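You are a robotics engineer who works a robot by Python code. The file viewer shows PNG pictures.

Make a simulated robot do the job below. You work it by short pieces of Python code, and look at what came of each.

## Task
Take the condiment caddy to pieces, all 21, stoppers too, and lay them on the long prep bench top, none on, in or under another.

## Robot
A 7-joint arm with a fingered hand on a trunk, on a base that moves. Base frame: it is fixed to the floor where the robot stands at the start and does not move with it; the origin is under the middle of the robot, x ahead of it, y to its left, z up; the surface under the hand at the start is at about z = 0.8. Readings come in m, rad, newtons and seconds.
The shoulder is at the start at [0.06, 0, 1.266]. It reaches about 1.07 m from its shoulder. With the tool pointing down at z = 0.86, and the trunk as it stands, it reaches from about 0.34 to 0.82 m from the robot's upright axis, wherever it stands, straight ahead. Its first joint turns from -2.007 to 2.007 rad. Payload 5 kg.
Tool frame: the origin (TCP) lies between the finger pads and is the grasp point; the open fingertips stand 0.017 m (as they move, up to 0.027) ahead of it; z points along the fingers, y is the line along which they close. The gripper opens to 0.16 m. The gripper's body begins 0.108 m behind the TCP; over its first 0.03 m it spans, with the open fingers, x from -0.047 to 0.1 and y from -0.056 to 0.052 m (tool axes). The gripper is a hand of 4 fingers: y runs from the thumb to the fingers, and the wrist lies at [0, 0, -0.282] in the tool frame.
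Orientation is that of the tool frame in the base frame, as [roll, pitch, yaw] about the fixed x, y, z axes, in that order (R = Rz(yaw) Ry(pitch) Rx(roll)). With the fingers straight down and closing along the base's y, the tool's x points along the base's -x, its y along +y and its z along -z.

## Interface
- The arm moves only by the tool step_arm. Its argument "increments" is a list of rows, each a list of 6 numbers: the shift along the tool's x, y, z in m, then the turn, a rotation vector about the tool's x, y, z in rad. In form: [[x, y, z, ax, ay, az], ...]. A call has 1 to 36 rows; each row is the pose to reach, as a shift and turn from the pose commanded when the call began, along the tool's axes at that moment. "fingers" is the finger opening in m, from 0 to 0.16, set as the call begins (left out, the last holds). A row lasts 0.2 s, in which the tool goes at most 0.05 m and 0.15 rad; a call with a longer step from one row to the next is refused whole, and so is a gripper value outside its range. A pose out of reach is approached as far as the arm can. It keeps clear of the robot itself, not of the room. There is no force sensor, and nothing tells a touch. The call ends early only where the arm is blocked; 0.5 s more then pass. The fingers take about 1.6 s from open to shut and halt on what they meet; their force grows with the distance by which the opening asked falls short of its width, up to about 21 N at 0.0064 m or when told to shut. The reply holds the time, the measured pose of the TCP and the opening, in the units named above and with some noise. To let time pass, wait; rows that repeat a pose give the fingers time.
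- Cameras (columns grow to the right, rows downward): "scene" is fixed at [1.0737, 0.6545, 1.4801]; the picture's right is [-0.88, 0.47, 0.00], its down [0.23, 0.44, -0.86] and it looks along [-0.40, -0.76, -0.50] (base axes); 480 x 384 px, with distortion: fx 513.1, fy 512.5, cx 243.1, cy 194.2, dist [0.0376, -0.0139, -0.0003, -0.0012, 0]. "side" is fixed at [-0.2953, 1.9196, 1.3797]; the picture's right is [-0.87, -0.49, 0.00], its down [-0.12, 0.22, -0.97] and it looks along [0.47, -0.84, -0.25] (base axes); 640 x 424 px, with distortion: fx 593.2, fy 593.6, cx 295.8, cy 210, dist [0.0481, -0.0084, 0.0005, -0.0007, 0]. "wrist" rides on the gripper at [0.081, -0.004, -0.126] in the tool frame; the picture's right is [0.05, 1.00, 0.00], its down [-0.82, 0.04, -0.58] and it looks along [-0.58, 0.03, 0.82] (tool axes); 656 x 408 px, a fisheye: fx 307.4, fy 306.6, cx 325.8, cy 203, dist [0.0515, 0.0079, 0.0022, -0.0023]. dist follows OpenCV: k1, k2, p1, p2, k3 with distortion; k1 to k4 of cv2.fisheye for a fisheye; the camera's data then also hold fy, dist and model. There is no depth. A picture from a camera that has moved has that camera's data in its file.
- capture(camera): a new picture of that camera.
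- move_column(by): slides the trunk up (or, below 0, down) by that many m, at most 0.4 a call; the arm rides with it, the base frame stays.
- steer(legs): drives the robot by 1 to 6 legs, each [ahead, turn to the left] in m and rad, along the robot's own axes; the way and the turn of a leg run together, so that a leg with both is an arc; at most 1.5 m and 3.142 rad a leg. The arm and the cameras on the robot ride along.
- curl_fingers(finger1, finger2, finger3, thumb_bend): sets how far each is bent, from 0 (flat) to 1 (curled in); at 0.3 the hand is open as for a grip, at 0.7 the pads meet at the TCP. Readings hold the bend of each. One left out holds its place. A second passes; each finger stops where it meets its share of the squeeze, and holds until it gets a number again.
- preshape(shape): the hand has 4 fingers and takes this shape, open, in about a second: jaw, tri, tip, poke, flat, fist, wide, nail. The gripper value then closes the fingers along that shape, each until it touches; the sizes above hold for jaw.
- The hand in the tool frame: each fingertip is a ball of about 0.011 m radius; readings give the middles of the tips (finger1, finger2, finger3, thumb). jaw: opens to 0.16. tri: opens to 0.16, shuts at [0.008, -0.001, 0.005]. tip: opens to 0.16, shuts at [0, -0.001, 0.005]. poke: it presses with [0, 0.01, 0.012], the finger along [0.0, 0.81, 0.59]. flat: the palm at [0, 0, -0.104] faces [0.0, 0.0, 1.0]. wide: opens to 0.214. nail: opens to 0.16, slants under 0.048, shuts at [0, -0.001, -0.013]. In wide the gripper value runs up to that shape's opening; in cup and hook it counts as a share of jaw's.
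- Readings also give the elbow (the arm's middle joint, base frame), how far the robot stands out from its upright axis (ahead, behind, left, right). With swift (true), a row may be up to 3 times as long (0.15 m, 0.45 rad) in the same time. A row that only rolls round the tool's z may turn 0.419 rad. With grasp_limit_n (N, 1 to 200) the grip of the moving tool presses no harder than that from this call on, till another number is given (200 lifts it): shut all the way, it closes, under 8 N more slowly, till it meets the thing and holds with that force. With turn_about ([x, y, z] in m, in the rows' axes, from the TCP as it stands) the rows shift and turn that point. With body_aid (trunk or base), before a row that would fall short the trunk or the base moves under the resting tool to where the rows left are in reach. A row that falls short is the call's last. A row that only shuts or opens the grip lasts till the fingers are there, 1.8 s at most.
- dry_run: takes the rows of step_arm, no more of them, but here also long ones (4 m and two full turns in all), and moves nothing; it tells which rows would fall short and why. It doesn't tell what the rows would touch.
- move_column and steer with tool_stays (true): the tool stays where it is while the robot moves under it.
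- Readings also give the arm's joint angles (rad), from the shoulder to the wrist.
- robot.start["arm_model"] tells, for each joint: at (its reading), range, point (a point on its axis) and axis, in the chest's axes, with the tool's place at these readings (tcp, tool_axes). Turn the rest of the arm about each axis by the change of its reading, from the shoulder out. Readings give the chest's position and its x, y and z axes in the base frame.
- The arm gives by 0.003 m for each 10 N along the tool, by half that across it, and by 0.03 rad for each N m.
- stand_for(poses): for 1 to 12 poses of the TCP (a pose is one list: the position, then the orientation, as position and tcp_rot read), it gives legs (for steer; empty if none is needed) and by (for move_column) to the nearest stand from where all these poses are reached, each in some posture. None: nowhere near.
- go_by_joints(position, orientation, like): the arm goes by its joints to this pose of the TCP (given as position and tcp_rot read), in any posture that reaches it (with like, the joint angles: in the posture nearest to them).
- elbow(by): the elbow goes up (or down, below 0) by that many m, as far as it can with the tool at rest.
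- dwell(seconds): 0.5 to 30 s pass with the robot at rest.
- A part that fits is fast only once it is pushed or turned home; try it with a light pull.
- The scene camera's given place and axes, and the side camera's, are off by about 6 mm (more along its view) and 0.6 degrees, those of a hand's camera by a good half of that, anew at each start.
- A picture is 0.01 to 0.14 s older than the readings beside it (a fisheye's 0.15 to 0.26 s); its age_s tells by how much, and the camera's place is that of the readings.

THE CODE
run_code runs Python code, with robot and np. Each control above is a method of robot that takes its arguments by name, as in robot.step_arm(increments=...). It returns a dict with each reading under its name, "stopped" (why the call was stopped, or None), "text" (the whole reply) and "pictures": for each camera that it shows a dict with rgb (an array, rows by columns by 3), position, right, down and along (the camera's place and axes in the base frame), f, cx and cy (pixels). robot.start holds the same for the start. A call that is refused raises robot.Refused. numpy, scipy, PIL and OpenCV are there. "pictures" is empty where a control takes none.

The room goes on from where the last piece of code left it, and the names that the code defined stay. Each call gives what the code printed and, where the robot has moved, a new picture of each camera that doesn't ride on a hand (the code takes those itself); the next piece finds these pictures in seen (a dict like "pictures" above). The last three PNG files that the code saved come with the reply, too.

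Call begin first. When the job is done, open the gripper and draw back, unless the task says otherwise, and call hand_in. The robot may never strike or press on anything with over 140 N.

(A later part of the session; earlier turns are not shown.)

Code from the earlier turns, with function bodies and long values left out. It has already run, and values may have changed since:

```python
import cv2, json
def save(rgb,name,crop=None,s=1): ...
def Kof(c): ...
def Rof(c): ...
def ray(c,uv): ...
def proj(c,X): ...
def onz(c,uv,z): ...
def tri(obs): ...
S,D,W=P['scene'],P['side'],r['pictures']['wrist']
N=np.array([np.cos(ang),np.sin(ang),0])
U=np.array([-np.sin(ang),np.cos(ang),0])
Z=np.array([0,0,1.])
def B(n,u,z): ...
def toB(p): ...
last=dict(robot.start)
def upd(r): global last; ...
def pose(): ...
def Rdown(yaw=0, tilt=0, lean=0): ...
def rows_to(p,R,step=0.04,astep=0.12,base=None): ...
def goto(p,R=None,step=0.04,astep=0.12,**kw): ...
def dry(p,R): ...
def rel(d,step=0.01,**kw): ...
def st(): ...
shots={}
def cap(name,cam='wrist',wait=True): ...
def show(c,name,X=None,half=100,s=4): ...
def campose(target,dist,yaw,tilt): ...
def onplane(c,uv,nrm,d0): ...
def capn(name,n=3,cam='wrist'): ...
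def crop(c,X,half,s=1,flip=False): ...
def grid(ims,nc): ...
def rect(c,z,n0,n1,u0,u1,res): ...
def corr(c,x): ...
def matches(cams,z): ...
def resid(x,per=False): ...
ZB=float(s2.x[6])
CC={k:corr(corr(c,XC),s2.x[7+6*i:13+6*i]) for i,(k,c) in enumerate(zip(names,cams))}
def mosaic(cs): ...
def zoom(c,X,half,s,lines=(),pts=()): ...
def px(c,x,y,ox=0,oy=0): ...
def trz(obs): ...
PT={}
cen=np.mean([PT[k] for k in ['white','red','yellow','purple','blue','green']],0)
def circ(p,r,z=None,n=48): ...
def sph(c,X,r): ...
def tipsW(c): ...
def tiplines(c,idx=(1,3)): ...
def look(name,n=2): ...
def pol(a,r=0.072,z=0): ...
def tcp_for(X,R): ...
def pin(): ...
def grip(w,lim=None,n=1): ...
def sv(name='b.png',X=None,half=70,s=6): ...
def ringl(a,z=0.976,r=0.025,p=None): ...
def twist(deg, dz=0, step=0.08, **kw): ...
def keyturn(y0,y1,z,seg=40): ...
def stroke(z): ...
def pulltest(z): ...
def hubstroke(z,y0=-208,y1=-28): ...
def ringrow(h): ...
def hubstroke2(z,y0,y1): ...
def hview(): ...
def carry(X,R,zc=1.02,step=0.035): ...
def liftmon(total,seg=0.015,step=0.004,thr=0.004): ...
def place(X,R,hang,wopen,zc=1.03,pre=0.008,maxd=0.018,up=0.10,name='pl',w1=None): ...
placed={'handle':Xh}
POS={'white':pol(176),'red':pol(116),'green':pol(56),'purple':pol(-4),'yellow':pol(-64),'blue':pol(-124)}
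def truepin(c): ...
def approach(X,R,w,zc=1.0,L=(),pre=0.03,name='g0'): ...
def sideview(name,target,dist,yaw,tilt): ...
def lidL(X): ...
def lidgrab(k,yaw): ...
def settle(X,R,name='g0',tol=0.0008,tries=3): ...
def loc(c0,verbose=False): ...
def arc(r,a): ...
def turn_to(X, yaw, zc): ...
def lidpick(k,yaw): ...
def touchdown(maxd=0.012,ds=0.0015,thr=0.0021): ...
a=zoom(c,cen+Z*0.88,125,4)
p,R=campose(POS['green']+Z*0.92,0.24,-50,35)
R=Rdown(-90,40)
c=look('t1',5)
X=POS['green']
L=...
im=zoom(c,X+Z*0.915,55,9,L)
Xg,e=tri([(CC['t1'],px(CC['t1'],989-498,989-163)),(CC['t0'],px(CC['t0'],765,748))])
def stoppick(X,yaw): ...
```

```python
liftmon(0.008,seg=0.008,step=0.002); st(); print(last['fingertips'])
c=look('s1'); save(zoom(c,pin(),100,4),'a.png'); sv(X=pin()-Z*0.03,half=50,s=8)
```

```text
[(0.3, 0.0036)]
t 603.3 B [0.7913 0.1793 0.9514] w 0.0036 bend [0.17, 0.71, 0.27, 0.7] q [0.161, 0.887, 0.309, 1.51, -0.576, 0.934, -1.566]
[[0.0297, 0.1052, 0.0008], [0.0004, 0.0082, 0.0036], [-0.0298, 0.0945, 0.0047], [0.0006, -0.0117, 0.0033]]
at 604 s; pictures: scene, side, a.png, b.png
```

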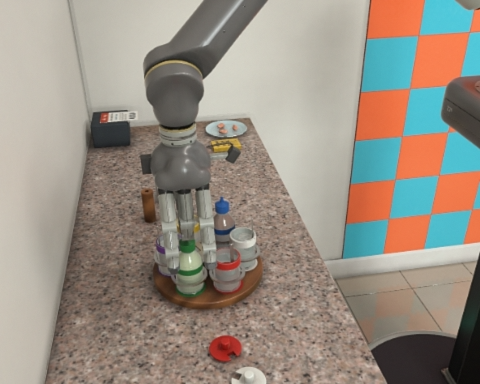

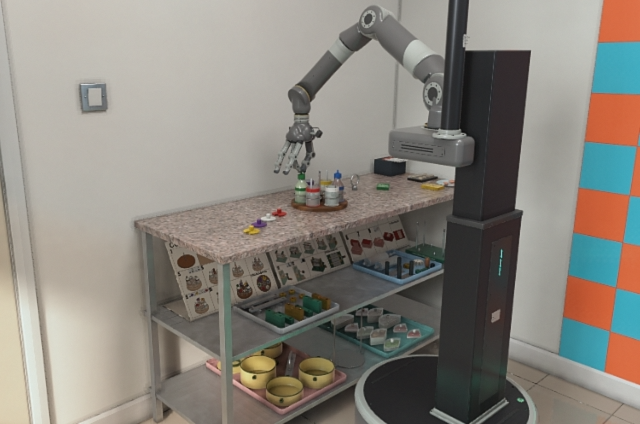

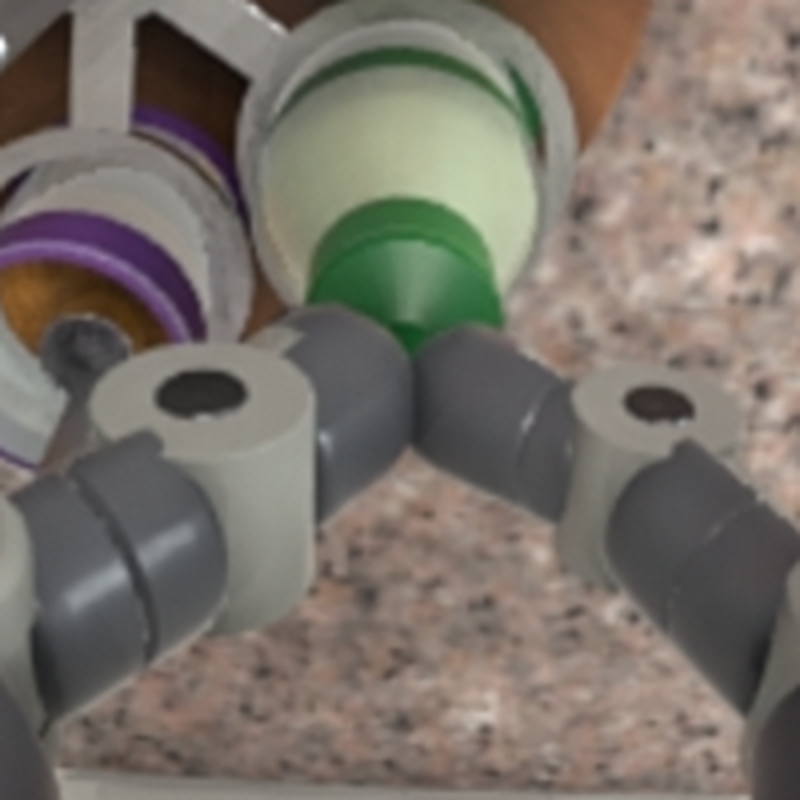

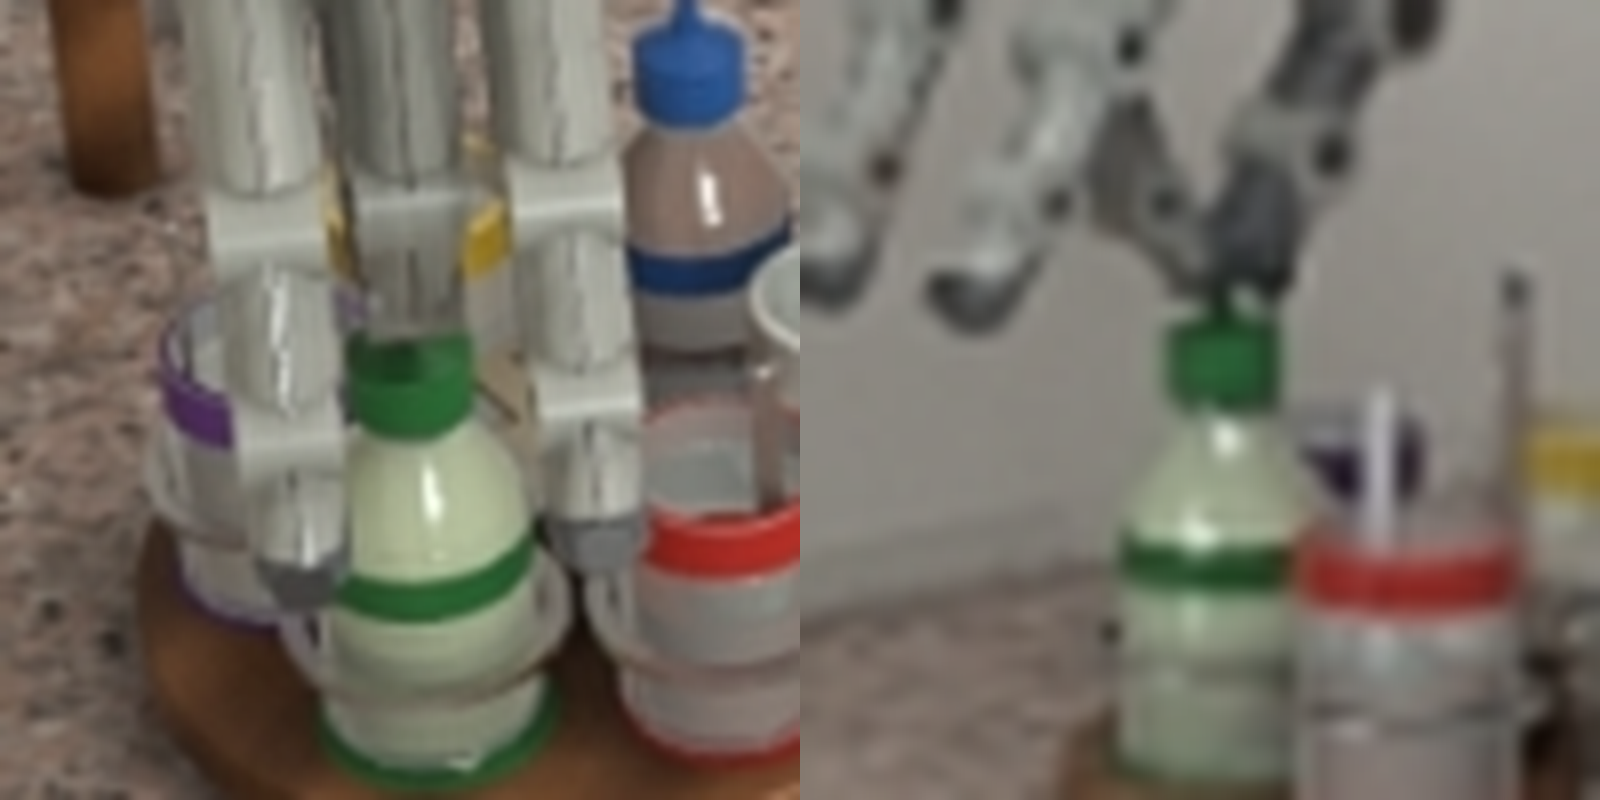

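```python
X=POS['green']+Z*0.88
a0,b0=shots['scene'],shots['side']
rel(-Z*0.008,step=0.002); st(); print(last['fingertips'])
a1=capn('sc1',3,'scene'); b1=capn('sd1',3,'side')
save(np.vstack([np.hstack([crop(x,X,40,6) for x in (S,a0,a1)]),np.hstack([crop(x,X,24,10) for x in (D,b0,b1)])]),'a.png')
```

```text
t 605.1 B [0.791 0.179 0.949] w 0.0036 bend [0.14, 0.71, 0.2, 0.71] q [0.159, 0.892, 0.305, 1.508, -0.578, 0.923, -1.559]
[[0.0302, 0.1091, -0.0023], [-0.0003, 0.0081, 0.0038], [-0.0296, 0.1022, -0.0001], [-0.0007, -0.012, 0.0033]]
at 605 s; pictures: scene, side, a.png
```

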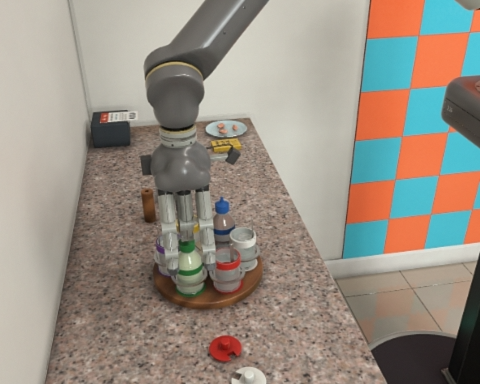

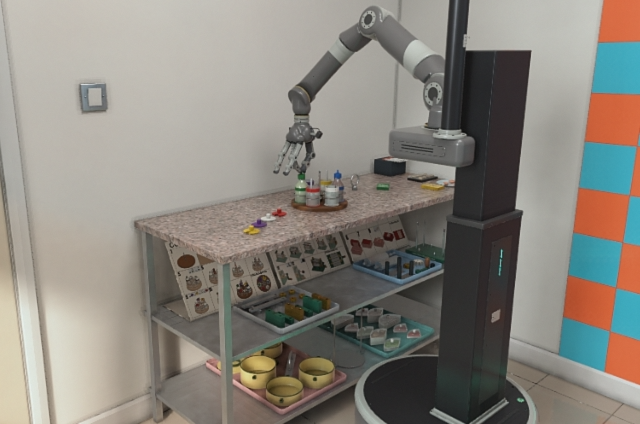

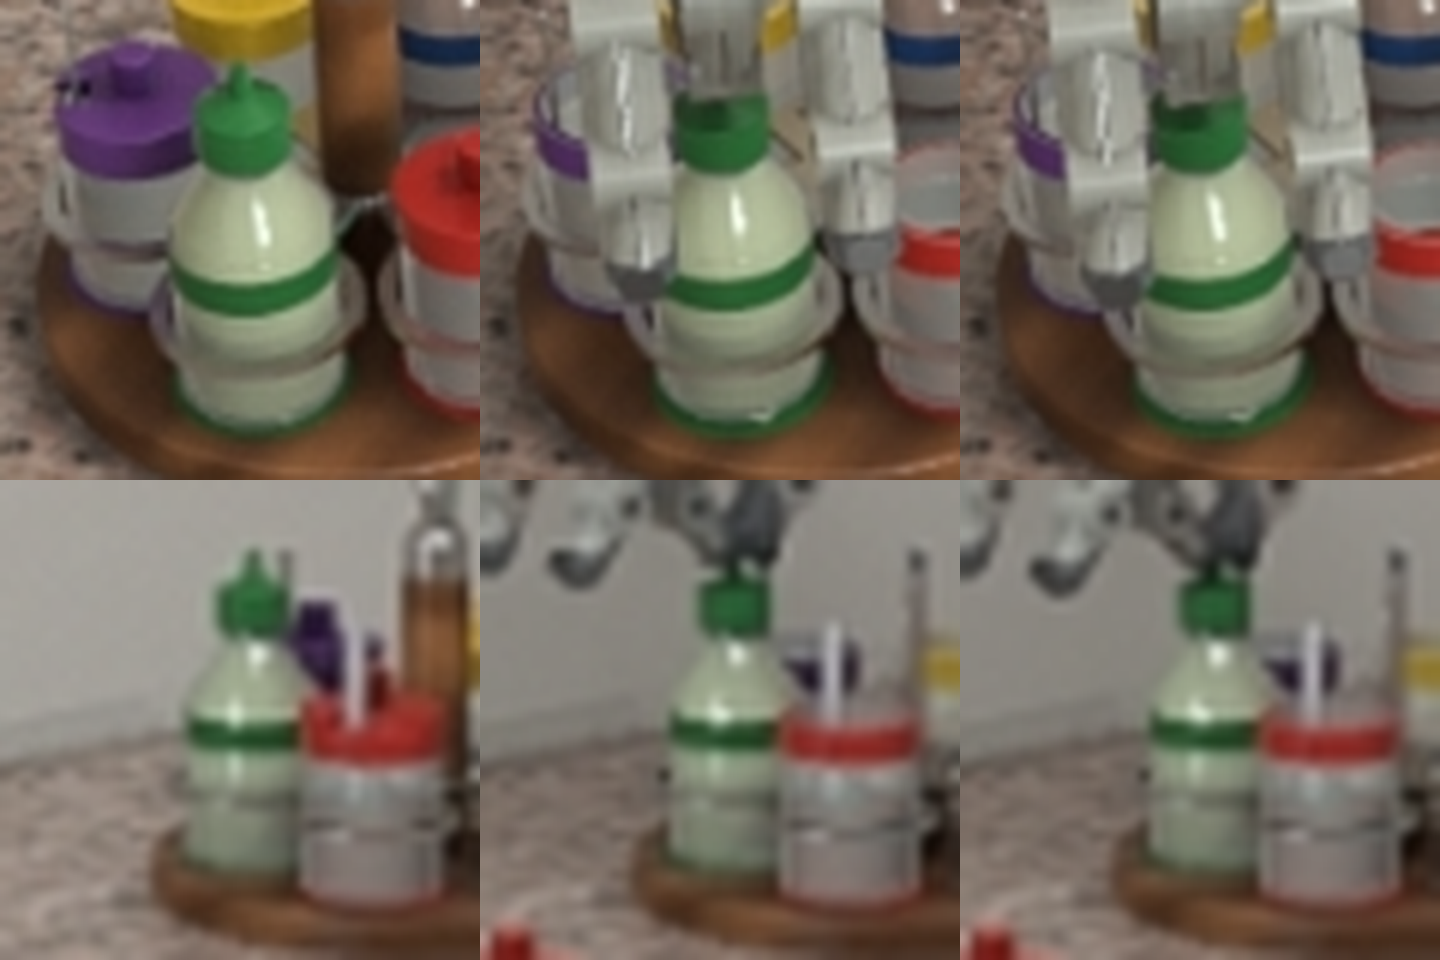

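```python
rel(Z*0.008,step=0.004); grip(0.042,200,2); rel(Z*0.012,step=0.006)
R=Rdown(1)
c=look('s1'); save(zoom(c,pin()-Z*0.03,70,7,[circ(Xg,0.0027,0.9415),circ(Xg,0.0145,0.9255)]),'a.png')
def fitcap(c,X,col):
    # spout and flange outline by colour, fitted for x,y
    im=c['rgb'].astype(float); r,g,b=im[...,0],im[...,1],im[...,2]
    m=((g>1.45*r)&(g>1.25*b)) if col=='green' else ((b>1.7*r)&(b>1.25*g))
    def mask(X,s=4):
        pts=np.vstack([circ(X,0.0145,0.910),circ(X,0.0147,0.9255)]); uv=proj(c,pts)
        M_=np.zeros((408*s,656*s),np.uint8); cv2.fillConvexPoly(M_,cv2.convexHull(np.round((uv+0.5)*s-0.5).astype(np.int32)),255)
        return cv2.resize(M_,(656,408),interpolation=cv2.INTER_AREA)/255.
    best=None
    for dn in np.arange(-0.005,0.0051,0.0005):
        for du in np.arange(-0.005,0.0051,0.0005):
            Y=X+N*dn+U*du; sc=(mask(Y)*(m*2.0-1)).sum()
            if best is None or sc>best[0]: best=(sc,Y)
    return best[1]
Xg=fitcap(c,Xg,'green'); print(toB(Xg))
save(zoom(c,pin()-Z*0.03,70,7,[circ(Xg,0.0027,0.9415),circ(Xg,0.0145,0.9255)]),'a.png')
```

```text
[0.7922 0.1762 0.941 ]
at 609 s; pictures: scene, side, a.png
```

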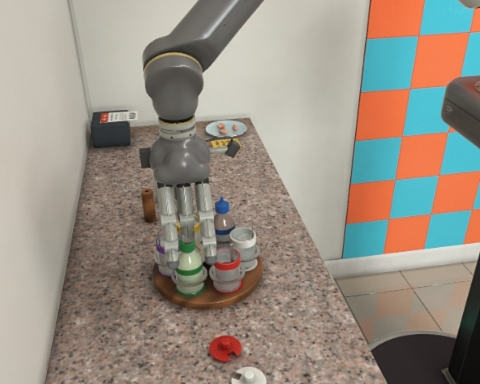

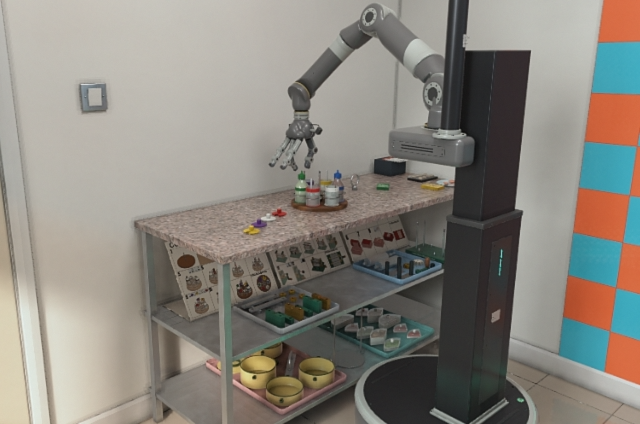

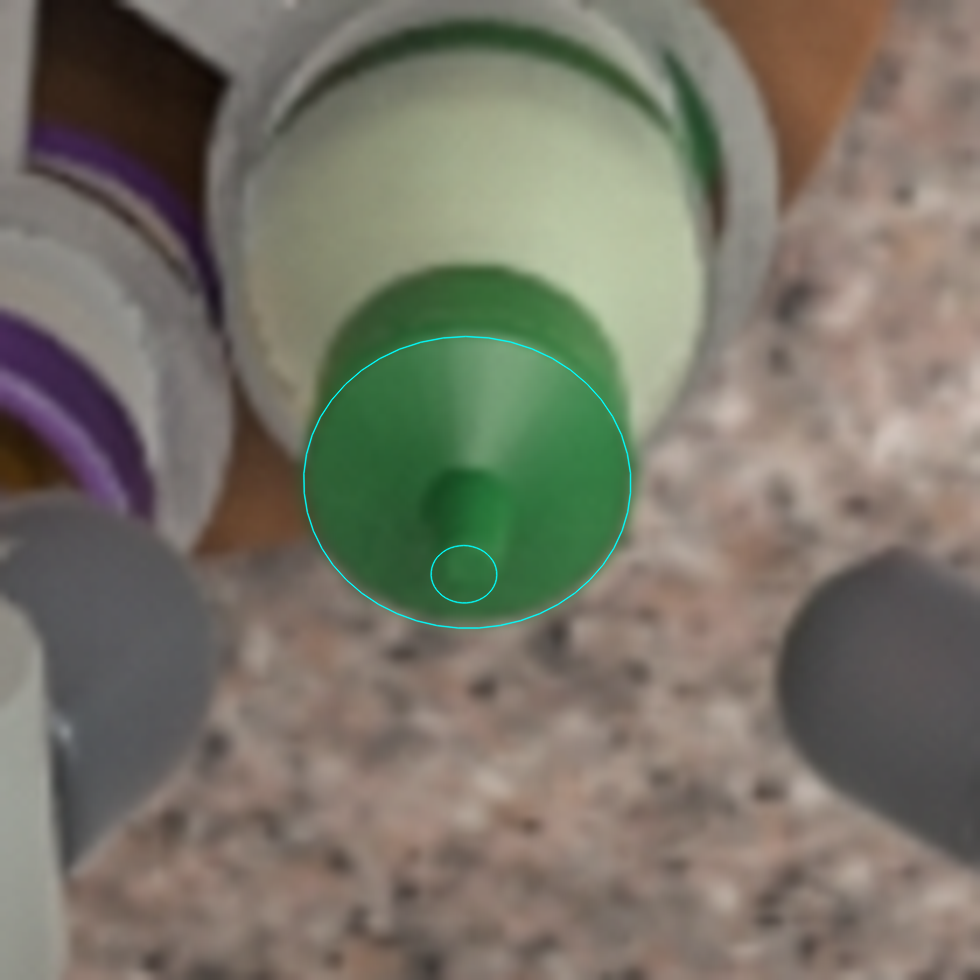

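```python
PO=np.array([0,0.0,0.005])
X=Xg*[1,1,0]+Z*0.9275-N*0.0005
c=settle(X+Z*0.012,R,tries=2); rel(X-truepin(c),step=0.004)
c=settle(X,R,tries=3,tol=0.001); a=zoom(c,pin(),90,3)
grip(0.0,6,5); print(last['gripper_width'],last['fingertips'])
c=look('s0'); b=zoom(c,pin(),90,3)
liftmon(0.008,seg=0.008,step=0.002); print(last['fingertips'])
c=look('s1'); save(np.hstack([a,b,zoom(c,pin(),90,3)]),'a.png'); sv(X=pin()-Z*0.03,half=50,s=8)
```

```text
settled err mm [ 1.6364  1.468  -1.7125]
settled err mm [ 0.9837 -0.6156  0.8877]
0.0262 [[0.0298, 0.105, 0.0002], [0.0004, 0.0222, 0.0057], [-0.0305, 0.1019, 0.0024], [0.0, -0.0265, 0.0046]]
[(1.3, 0.0263)]
[[0.0299, 0.0961, 0.0055], [0.0004, 0.0222, 0.0057], [-0.0304, 0.0945, 0.0037], [0.0, -0.0265, 0.0046]]
at 619 s; pictures: scene, side, a.png, b.png
```

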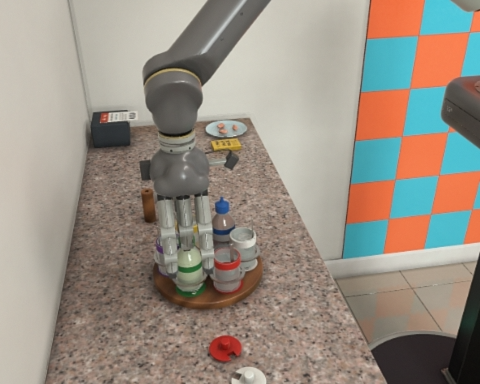

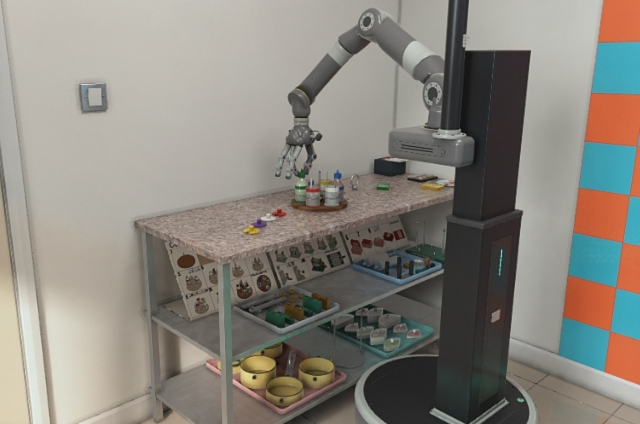

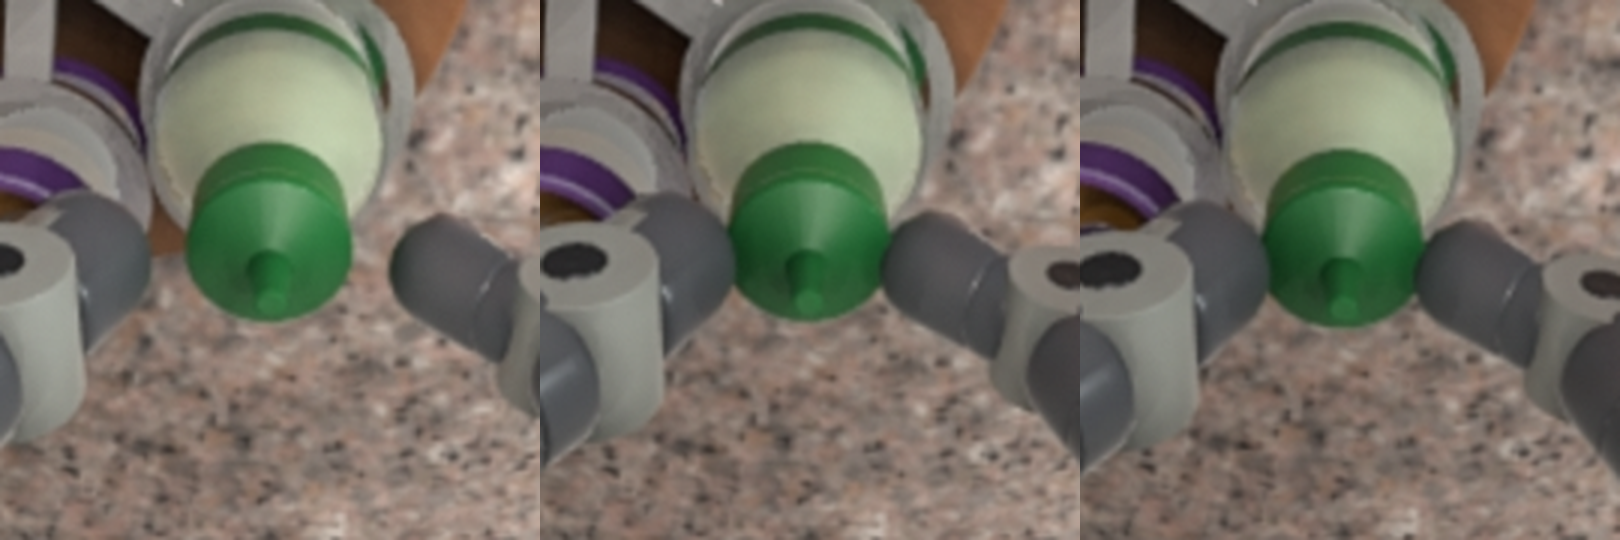

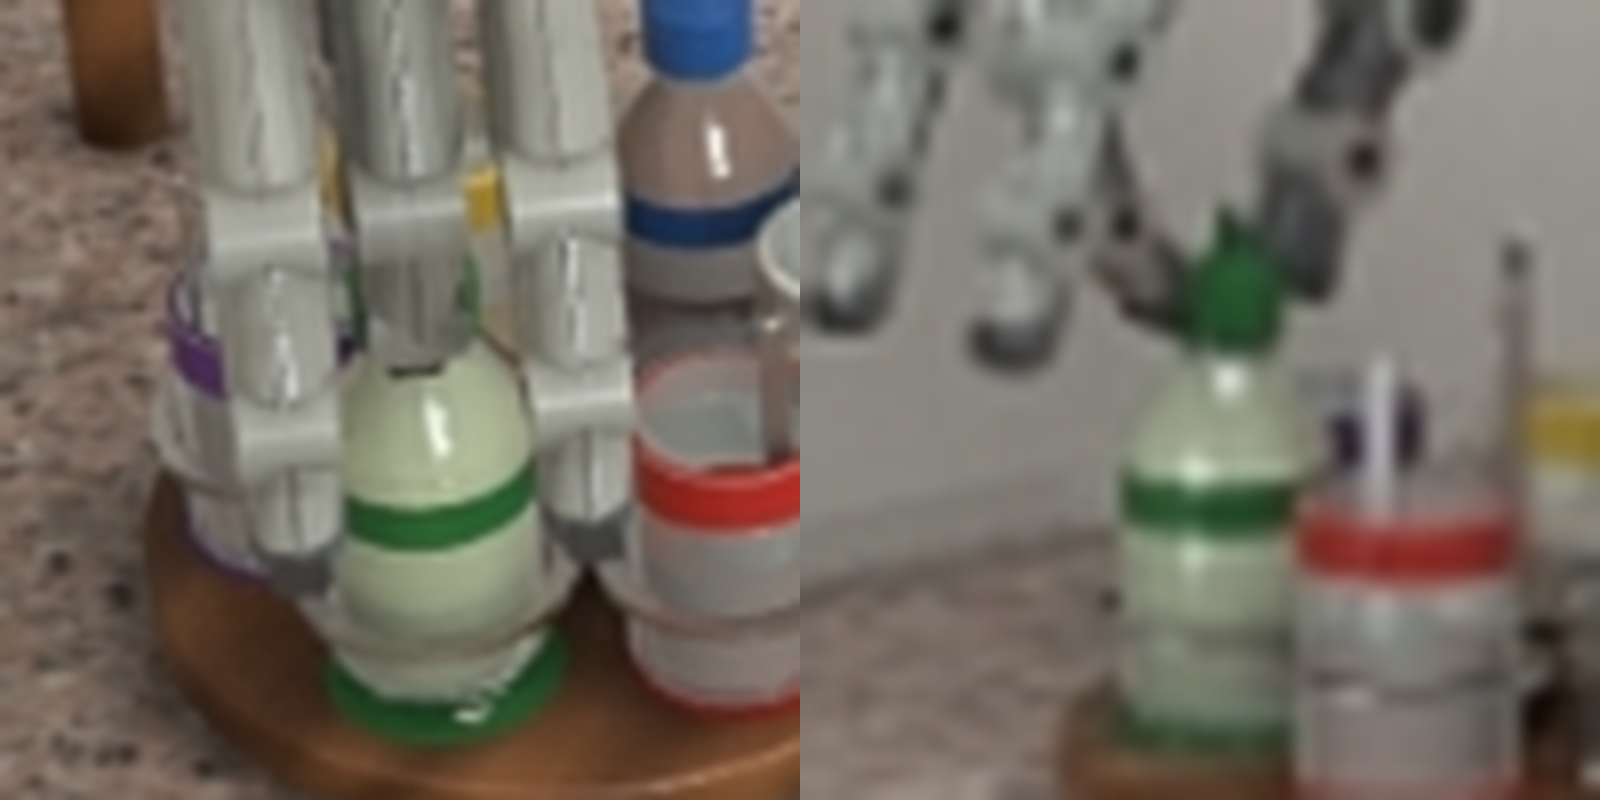

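```python
rel(-Z*0.008,step=0.002); grip(0.036,200,2)
c=look('s1'); Xg=fitcap(c,Xg,'green'); print(toB(Xg))
X=Xg*[1,1,0]+Z*0.9315-N*0.0005
c=settle(X,R,tries=3,tol=0.001); a=zoom(c,pin(),90,3)
grip(0.0,6,5); print(last['gripper_width'],last['fingertips'])
c=look('s0'); b=zoom(c,pin(),90,3)
liftmon(0.008,seg=0.008,step=0.002); print(last['fingertips'])
c=look('s1'); save(np.hstack([a,b,zoom(c,pin(),90,3)]),'a.png'); sv(X=pin()-Z*0.03,half=50,s=8)
```

```text
[0.7932 0.1762 0.941 ]
settled err mm [0.0345 0.802  1.1488]
0.0226 [[0.03, 0.106, -0.001], [0.0002, 0.0195, 0.0061], [-0.0292, 0.1042, 0.0001], [0.0001, -0.0246, 0.0038]]
[(0.2, 0.0161)]
[[0.0295, 0.1022, 0.0012], [-0.0004, 0.0144, 0.0046], [-0.0302, 0.1032, 0.0007], [0.0007, -0.0195, 0.0033]]
at 629 s; pictures: scene, side, a.png, b.png
```

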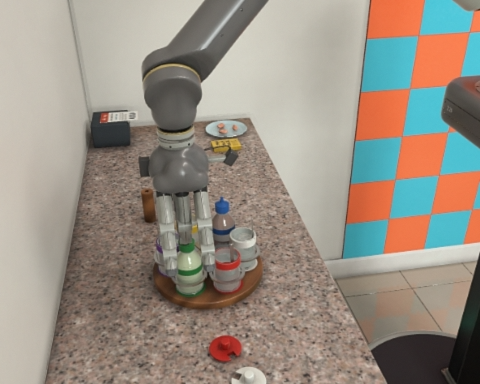

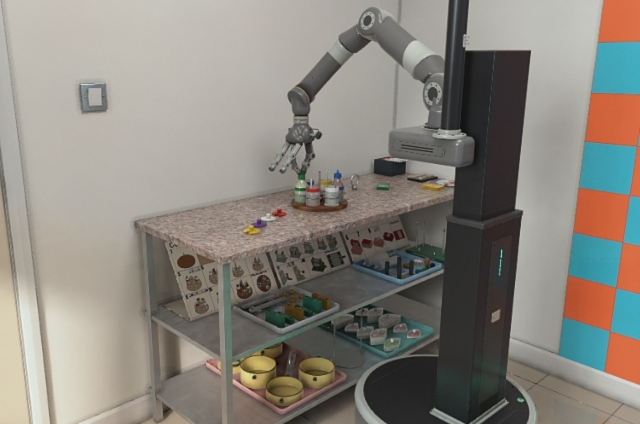

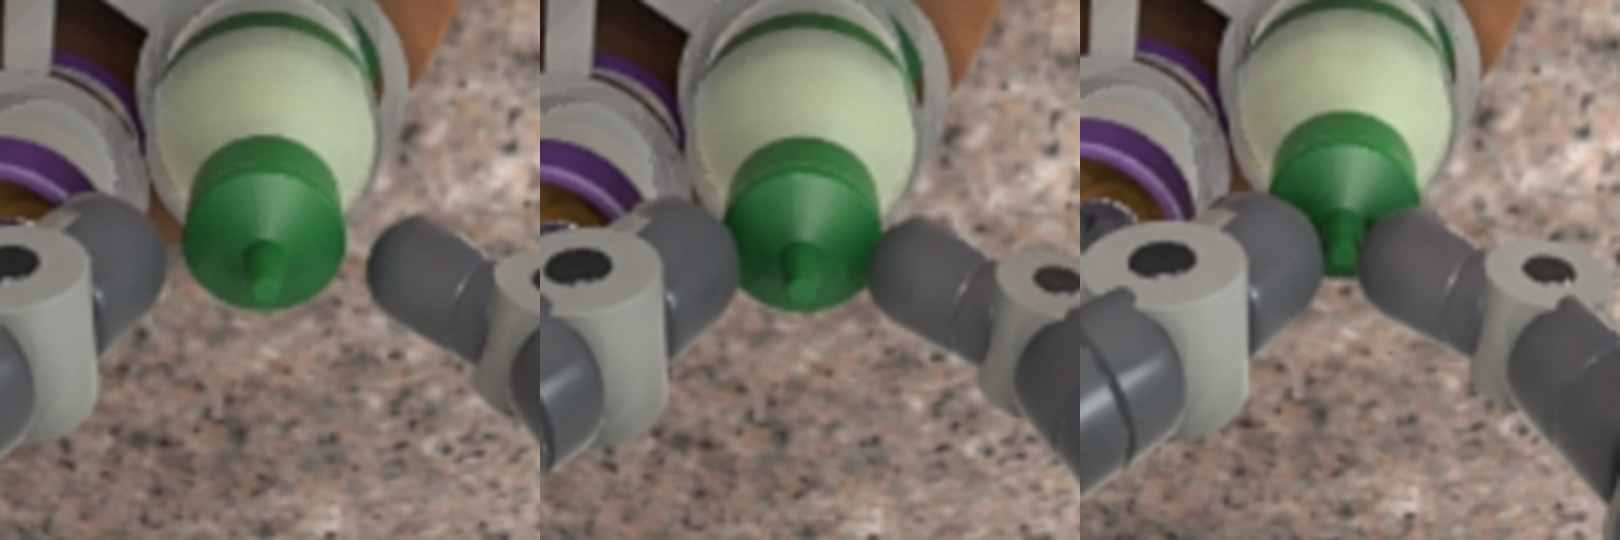

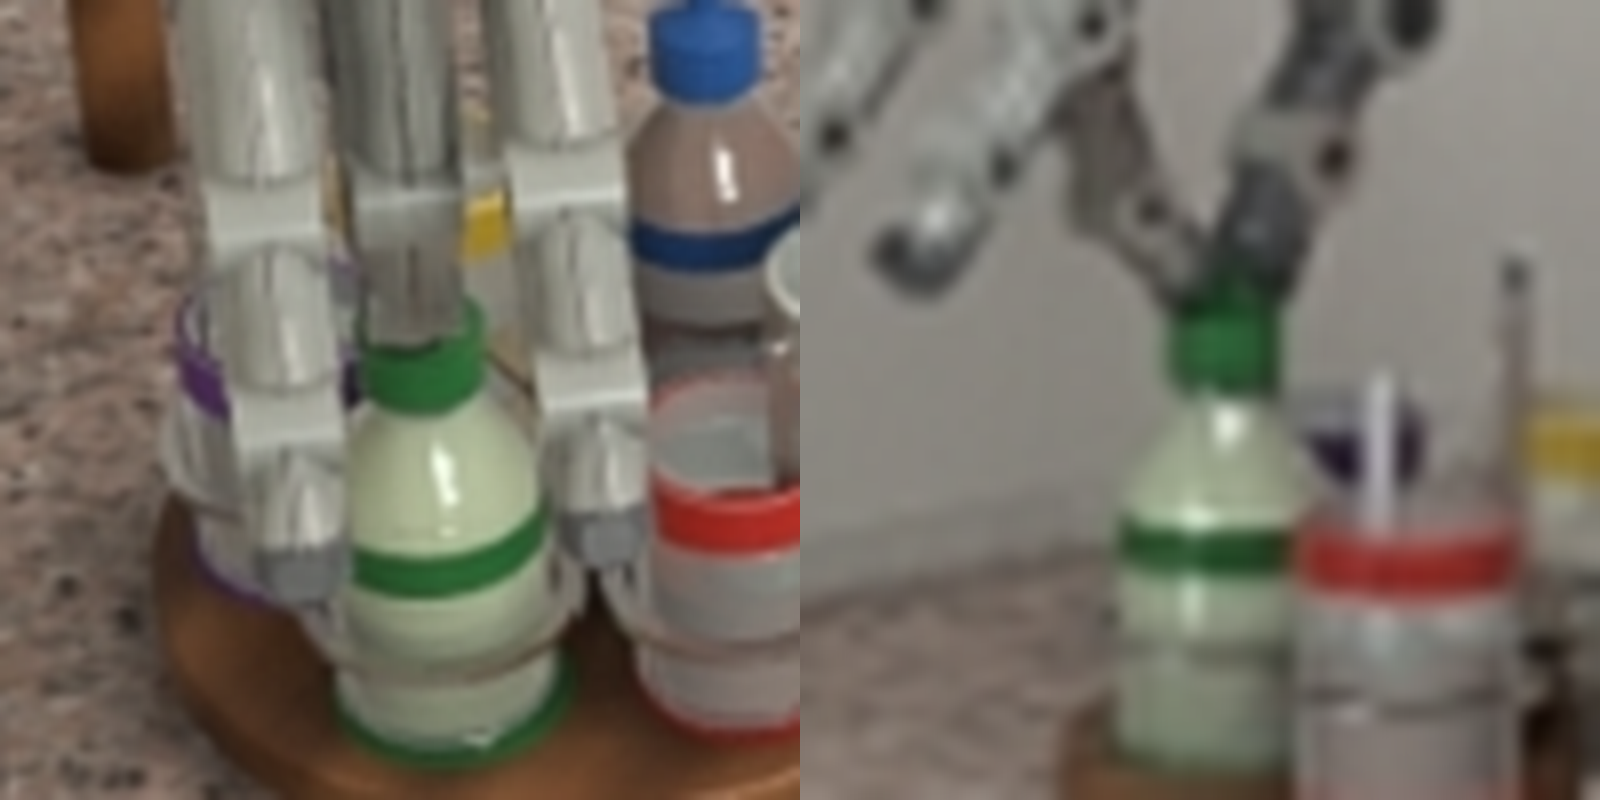

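```python
print(toB(truepin(CC['s1'])),last['gripper_width'],last['fingertips'])
grip(0.0,12,4); print(last['gripper_width'],last['fingertips'])
c=look('s0'); b=zoom(c,pin(),90,4); print(toB(truepin(c)))
liftmon(0.005,seg=0.005,step=0.001); print(last['fingertips'])
c=look('s1'); save(np.hstack([b,zoom(c,pin(),90,4)]),'a.png'); sv(X=pin()-Z*0.03,half=50,s=8)
```

```text
[0.7941 0.1774 0.9429] 0.0013 [[0.0301, 0.1247, -0.0142], [0.0, 0.0112, 0.0071], [-0.0296, 0.1236, -0.0142], [-0.0005, -0.0139, 0.0049]]
0.0033 [[0.0299, 0.0994, 0.0038], [-0.0001, 0.009, 0.005], [-0.0298, 0.101, 0.002], [-0.0002, -0.0139, 0.0043]]
[0.7944 0.1779 0.9431]
[(1.9, 0.0021)]
[[0.0301, 0.0946, 0.004], [-0.0004, 0.0091, 0.0058], [-0.0301, 0.0946, 0.0052], [-0.0002, -0.0139, 0.0043]]
at 633 s; pictures: scene, side, a.png, b.png
```

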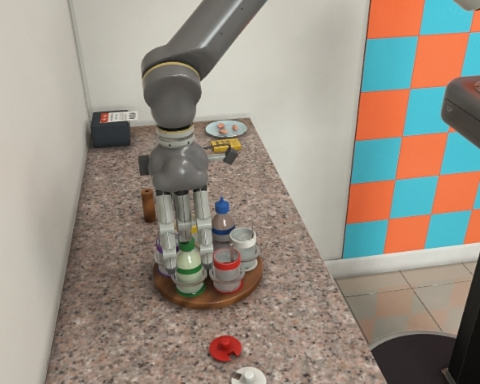

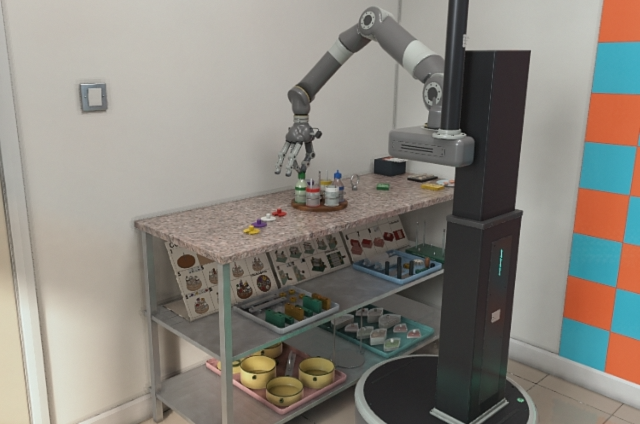

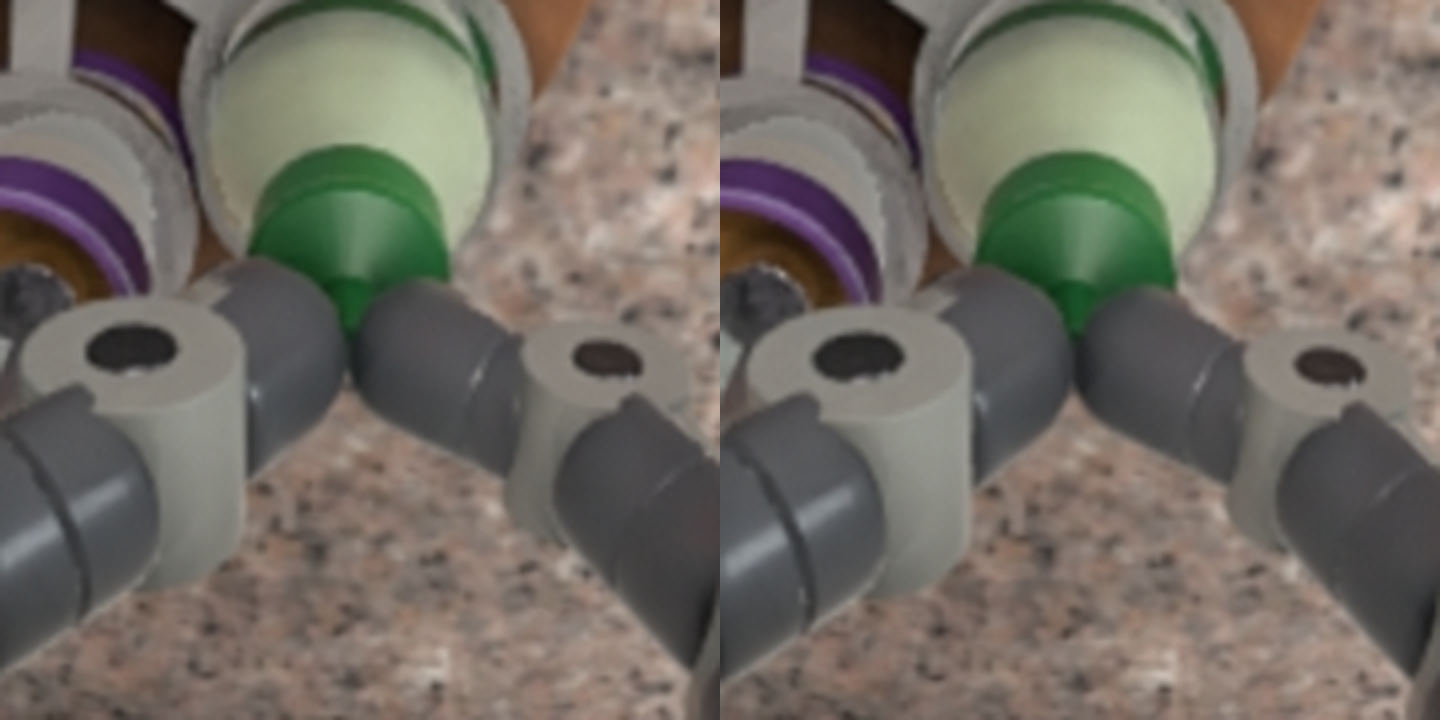

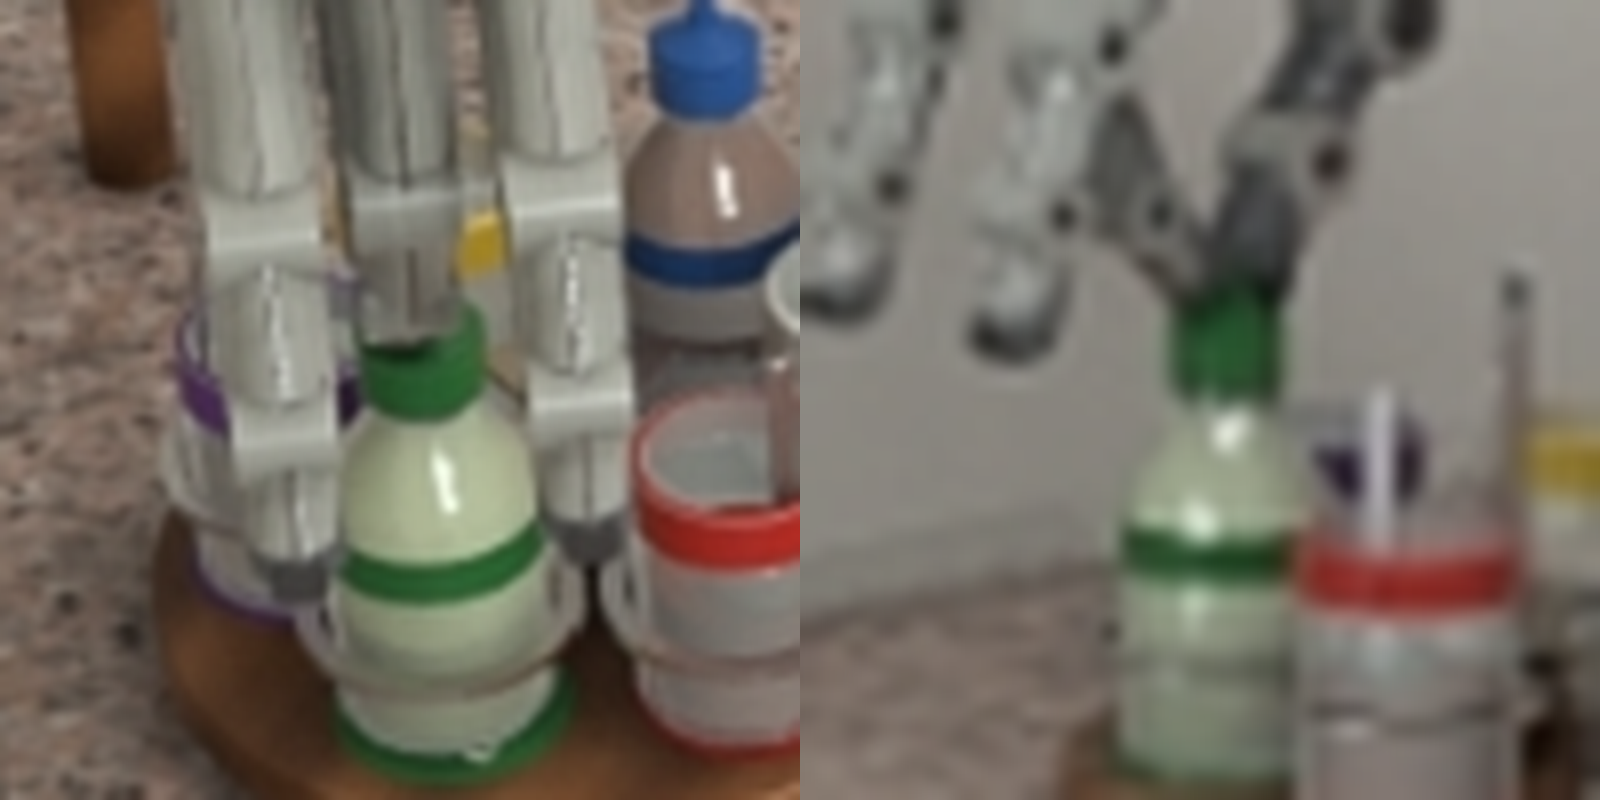

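```python
rel(-Z*0.004,step=0.002); grip(0.012,200,2); grip(0.022,200,1); rel(Z*0.05,step=0.02)
for u in (0.22,0.43):
    for t in (30,40):
        Rr=Rdown(0,t); print(u,t,dry(tcp_for(B(0.575,u,ZB+0.058),Rr),Rr)[:150])
turn_to(cen+U*0.05-N*0.06,0,1.02)
c=look('u0'); a=zoom(c,cen+Z*0.9,130,3.4)
turn_to(cen+U*0.09,-70,1.02)
c=look('u1'); b=zoom(c,cen+Z*0.9,130,3.4)
save(np.hstack([a,b]),'a.png')
```

```text
0.22 30 every row is in reach
fingertips at the last pose, as now bent (base frame): [[0.62, 0.159, 0.861], [0.623, 0.05, 0.858], [0.67, 0.144, 0.892], [0.607
0.22 40 every row is in reach
fingertips at the last pose, as now bent (base frame): [[0.621, 0.159, 0.855], [0.623, 0.05, 0.859], [0.664, 0.146, 0.895], [0.6
0.43 30 every row is in reach
fingertips at the last pose, as now bent (base frame): [[0.686, 0.359, 0.861], [0.689, 0.25, 0.858], [0.735, 0.344, 0.892], [0.6
0.43 40 every row is in reach
fingertips at the last pose, as now bent (base frame): [[0.686, 0.359, 0.855], [0.689, 0.25, 0.858], [0.73, 0.346, 0.894], [0.67
at 643 s; pictures: scene, side, a.png
```

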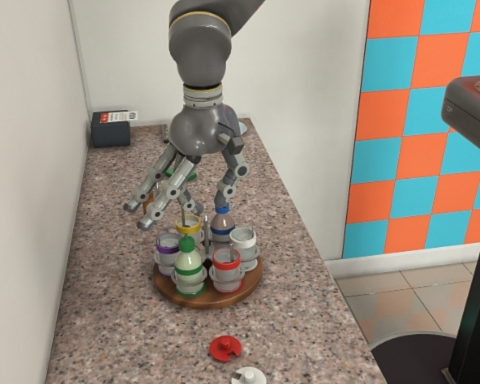

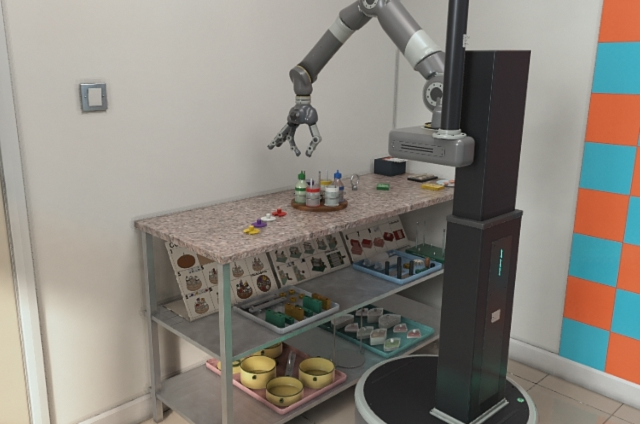

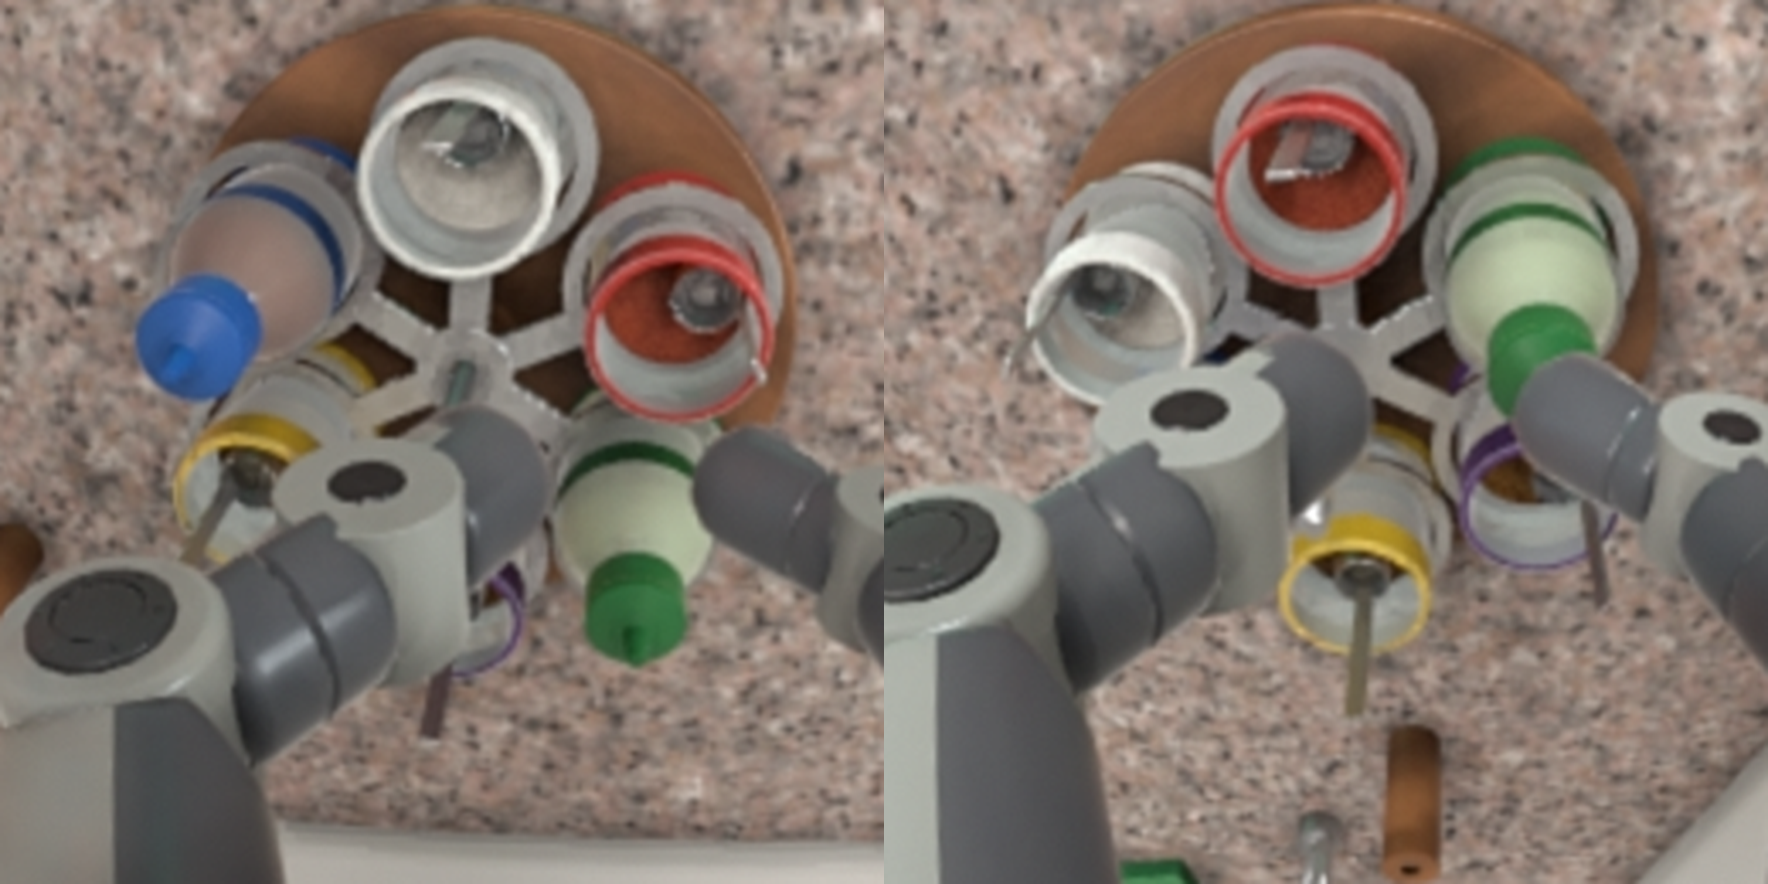

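```python
SP={}
for k,(p0,p1) in {'red':((758,371),(1282,177)),'white':((430,146),(1008,366)),'yellow':((189,560),(1354,713)),'purple':((431,737),(1601,603))}.items():
    SP[k],e=tri([(CC['u0'],px(CC['u0'],*p0)),(CC['u1'],px(CC['u1'],*p1,884))]); print(k,toB(SP[k]),e,toB(PT['sp_'+k]))
def spoonpick(k,yaw):
    X=SP[k]*[1,1,0]+Z*0.9165; R=Rdown(yaw)
    turn_to(X,yaw,0.99); grip(0.018,200,1)
    goto(tcp_for(X+Z*0.025,R),R,step=0.015)
    c=settle(X+Z*0.025,R,tries=2); a=zoom(c,pin(),80,3.5,tiplines(c)+[np.array([X,X+Z*0.009])])
    rel(X-truepin(c),step=0.005)
    c=settle(X,R,tries=2,tol=0.001); b=zoom(c,pin(),80,3.5)
    grip(0.0,7,6); w=last['gripper_width']; print('w',w,last['fingertips'])
    c=look('s0'); d=zoom(c,pin(),80,3.5)
    liftmon(0.06,seg=0.02,step=0.004)
    c=look('s1'); save(grid([a,b,d,zoom(c,pin(),80,3.5)],2),'a.png')
spoonpick('red',22); sv(X=pin()-Z*0.03,half=50,s=8)
```

```text
red [0.7119 0.2008 0.9254] [0.0006, 0.0006] [0.7103 0.2008 0.9249]
white [0.6595 0.1227 0.9229] [0.0006, 0.0006] [0.6598 0.1273 0.9275]
yellow [0.7868 0.0395 0.9197] [0.0059, 0.0059] [0.7905 0.0372 0.9245]
purple [0.8405 0.1141 0.9263] [0.0, 0.0] [0.8417 0.1127 0.9243]
settled err mm [1.5958 2.0425 0.9061]
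settled err mm [-1.7244  1.4397  0.6814]
w 0.0001 [[0.0292, 0.096, 0.0046], [0.0003, 0.0098, 0.006], [-0.0297, 0.0955, 0.0043], [0.0002, -0.0115, 0.0042]]
[(-2.2, 0.0001), (-0.4, 0.0001), (-0.0, 0.0001)]
at 661 s; pictures: scene, side, a.png, b.png
```

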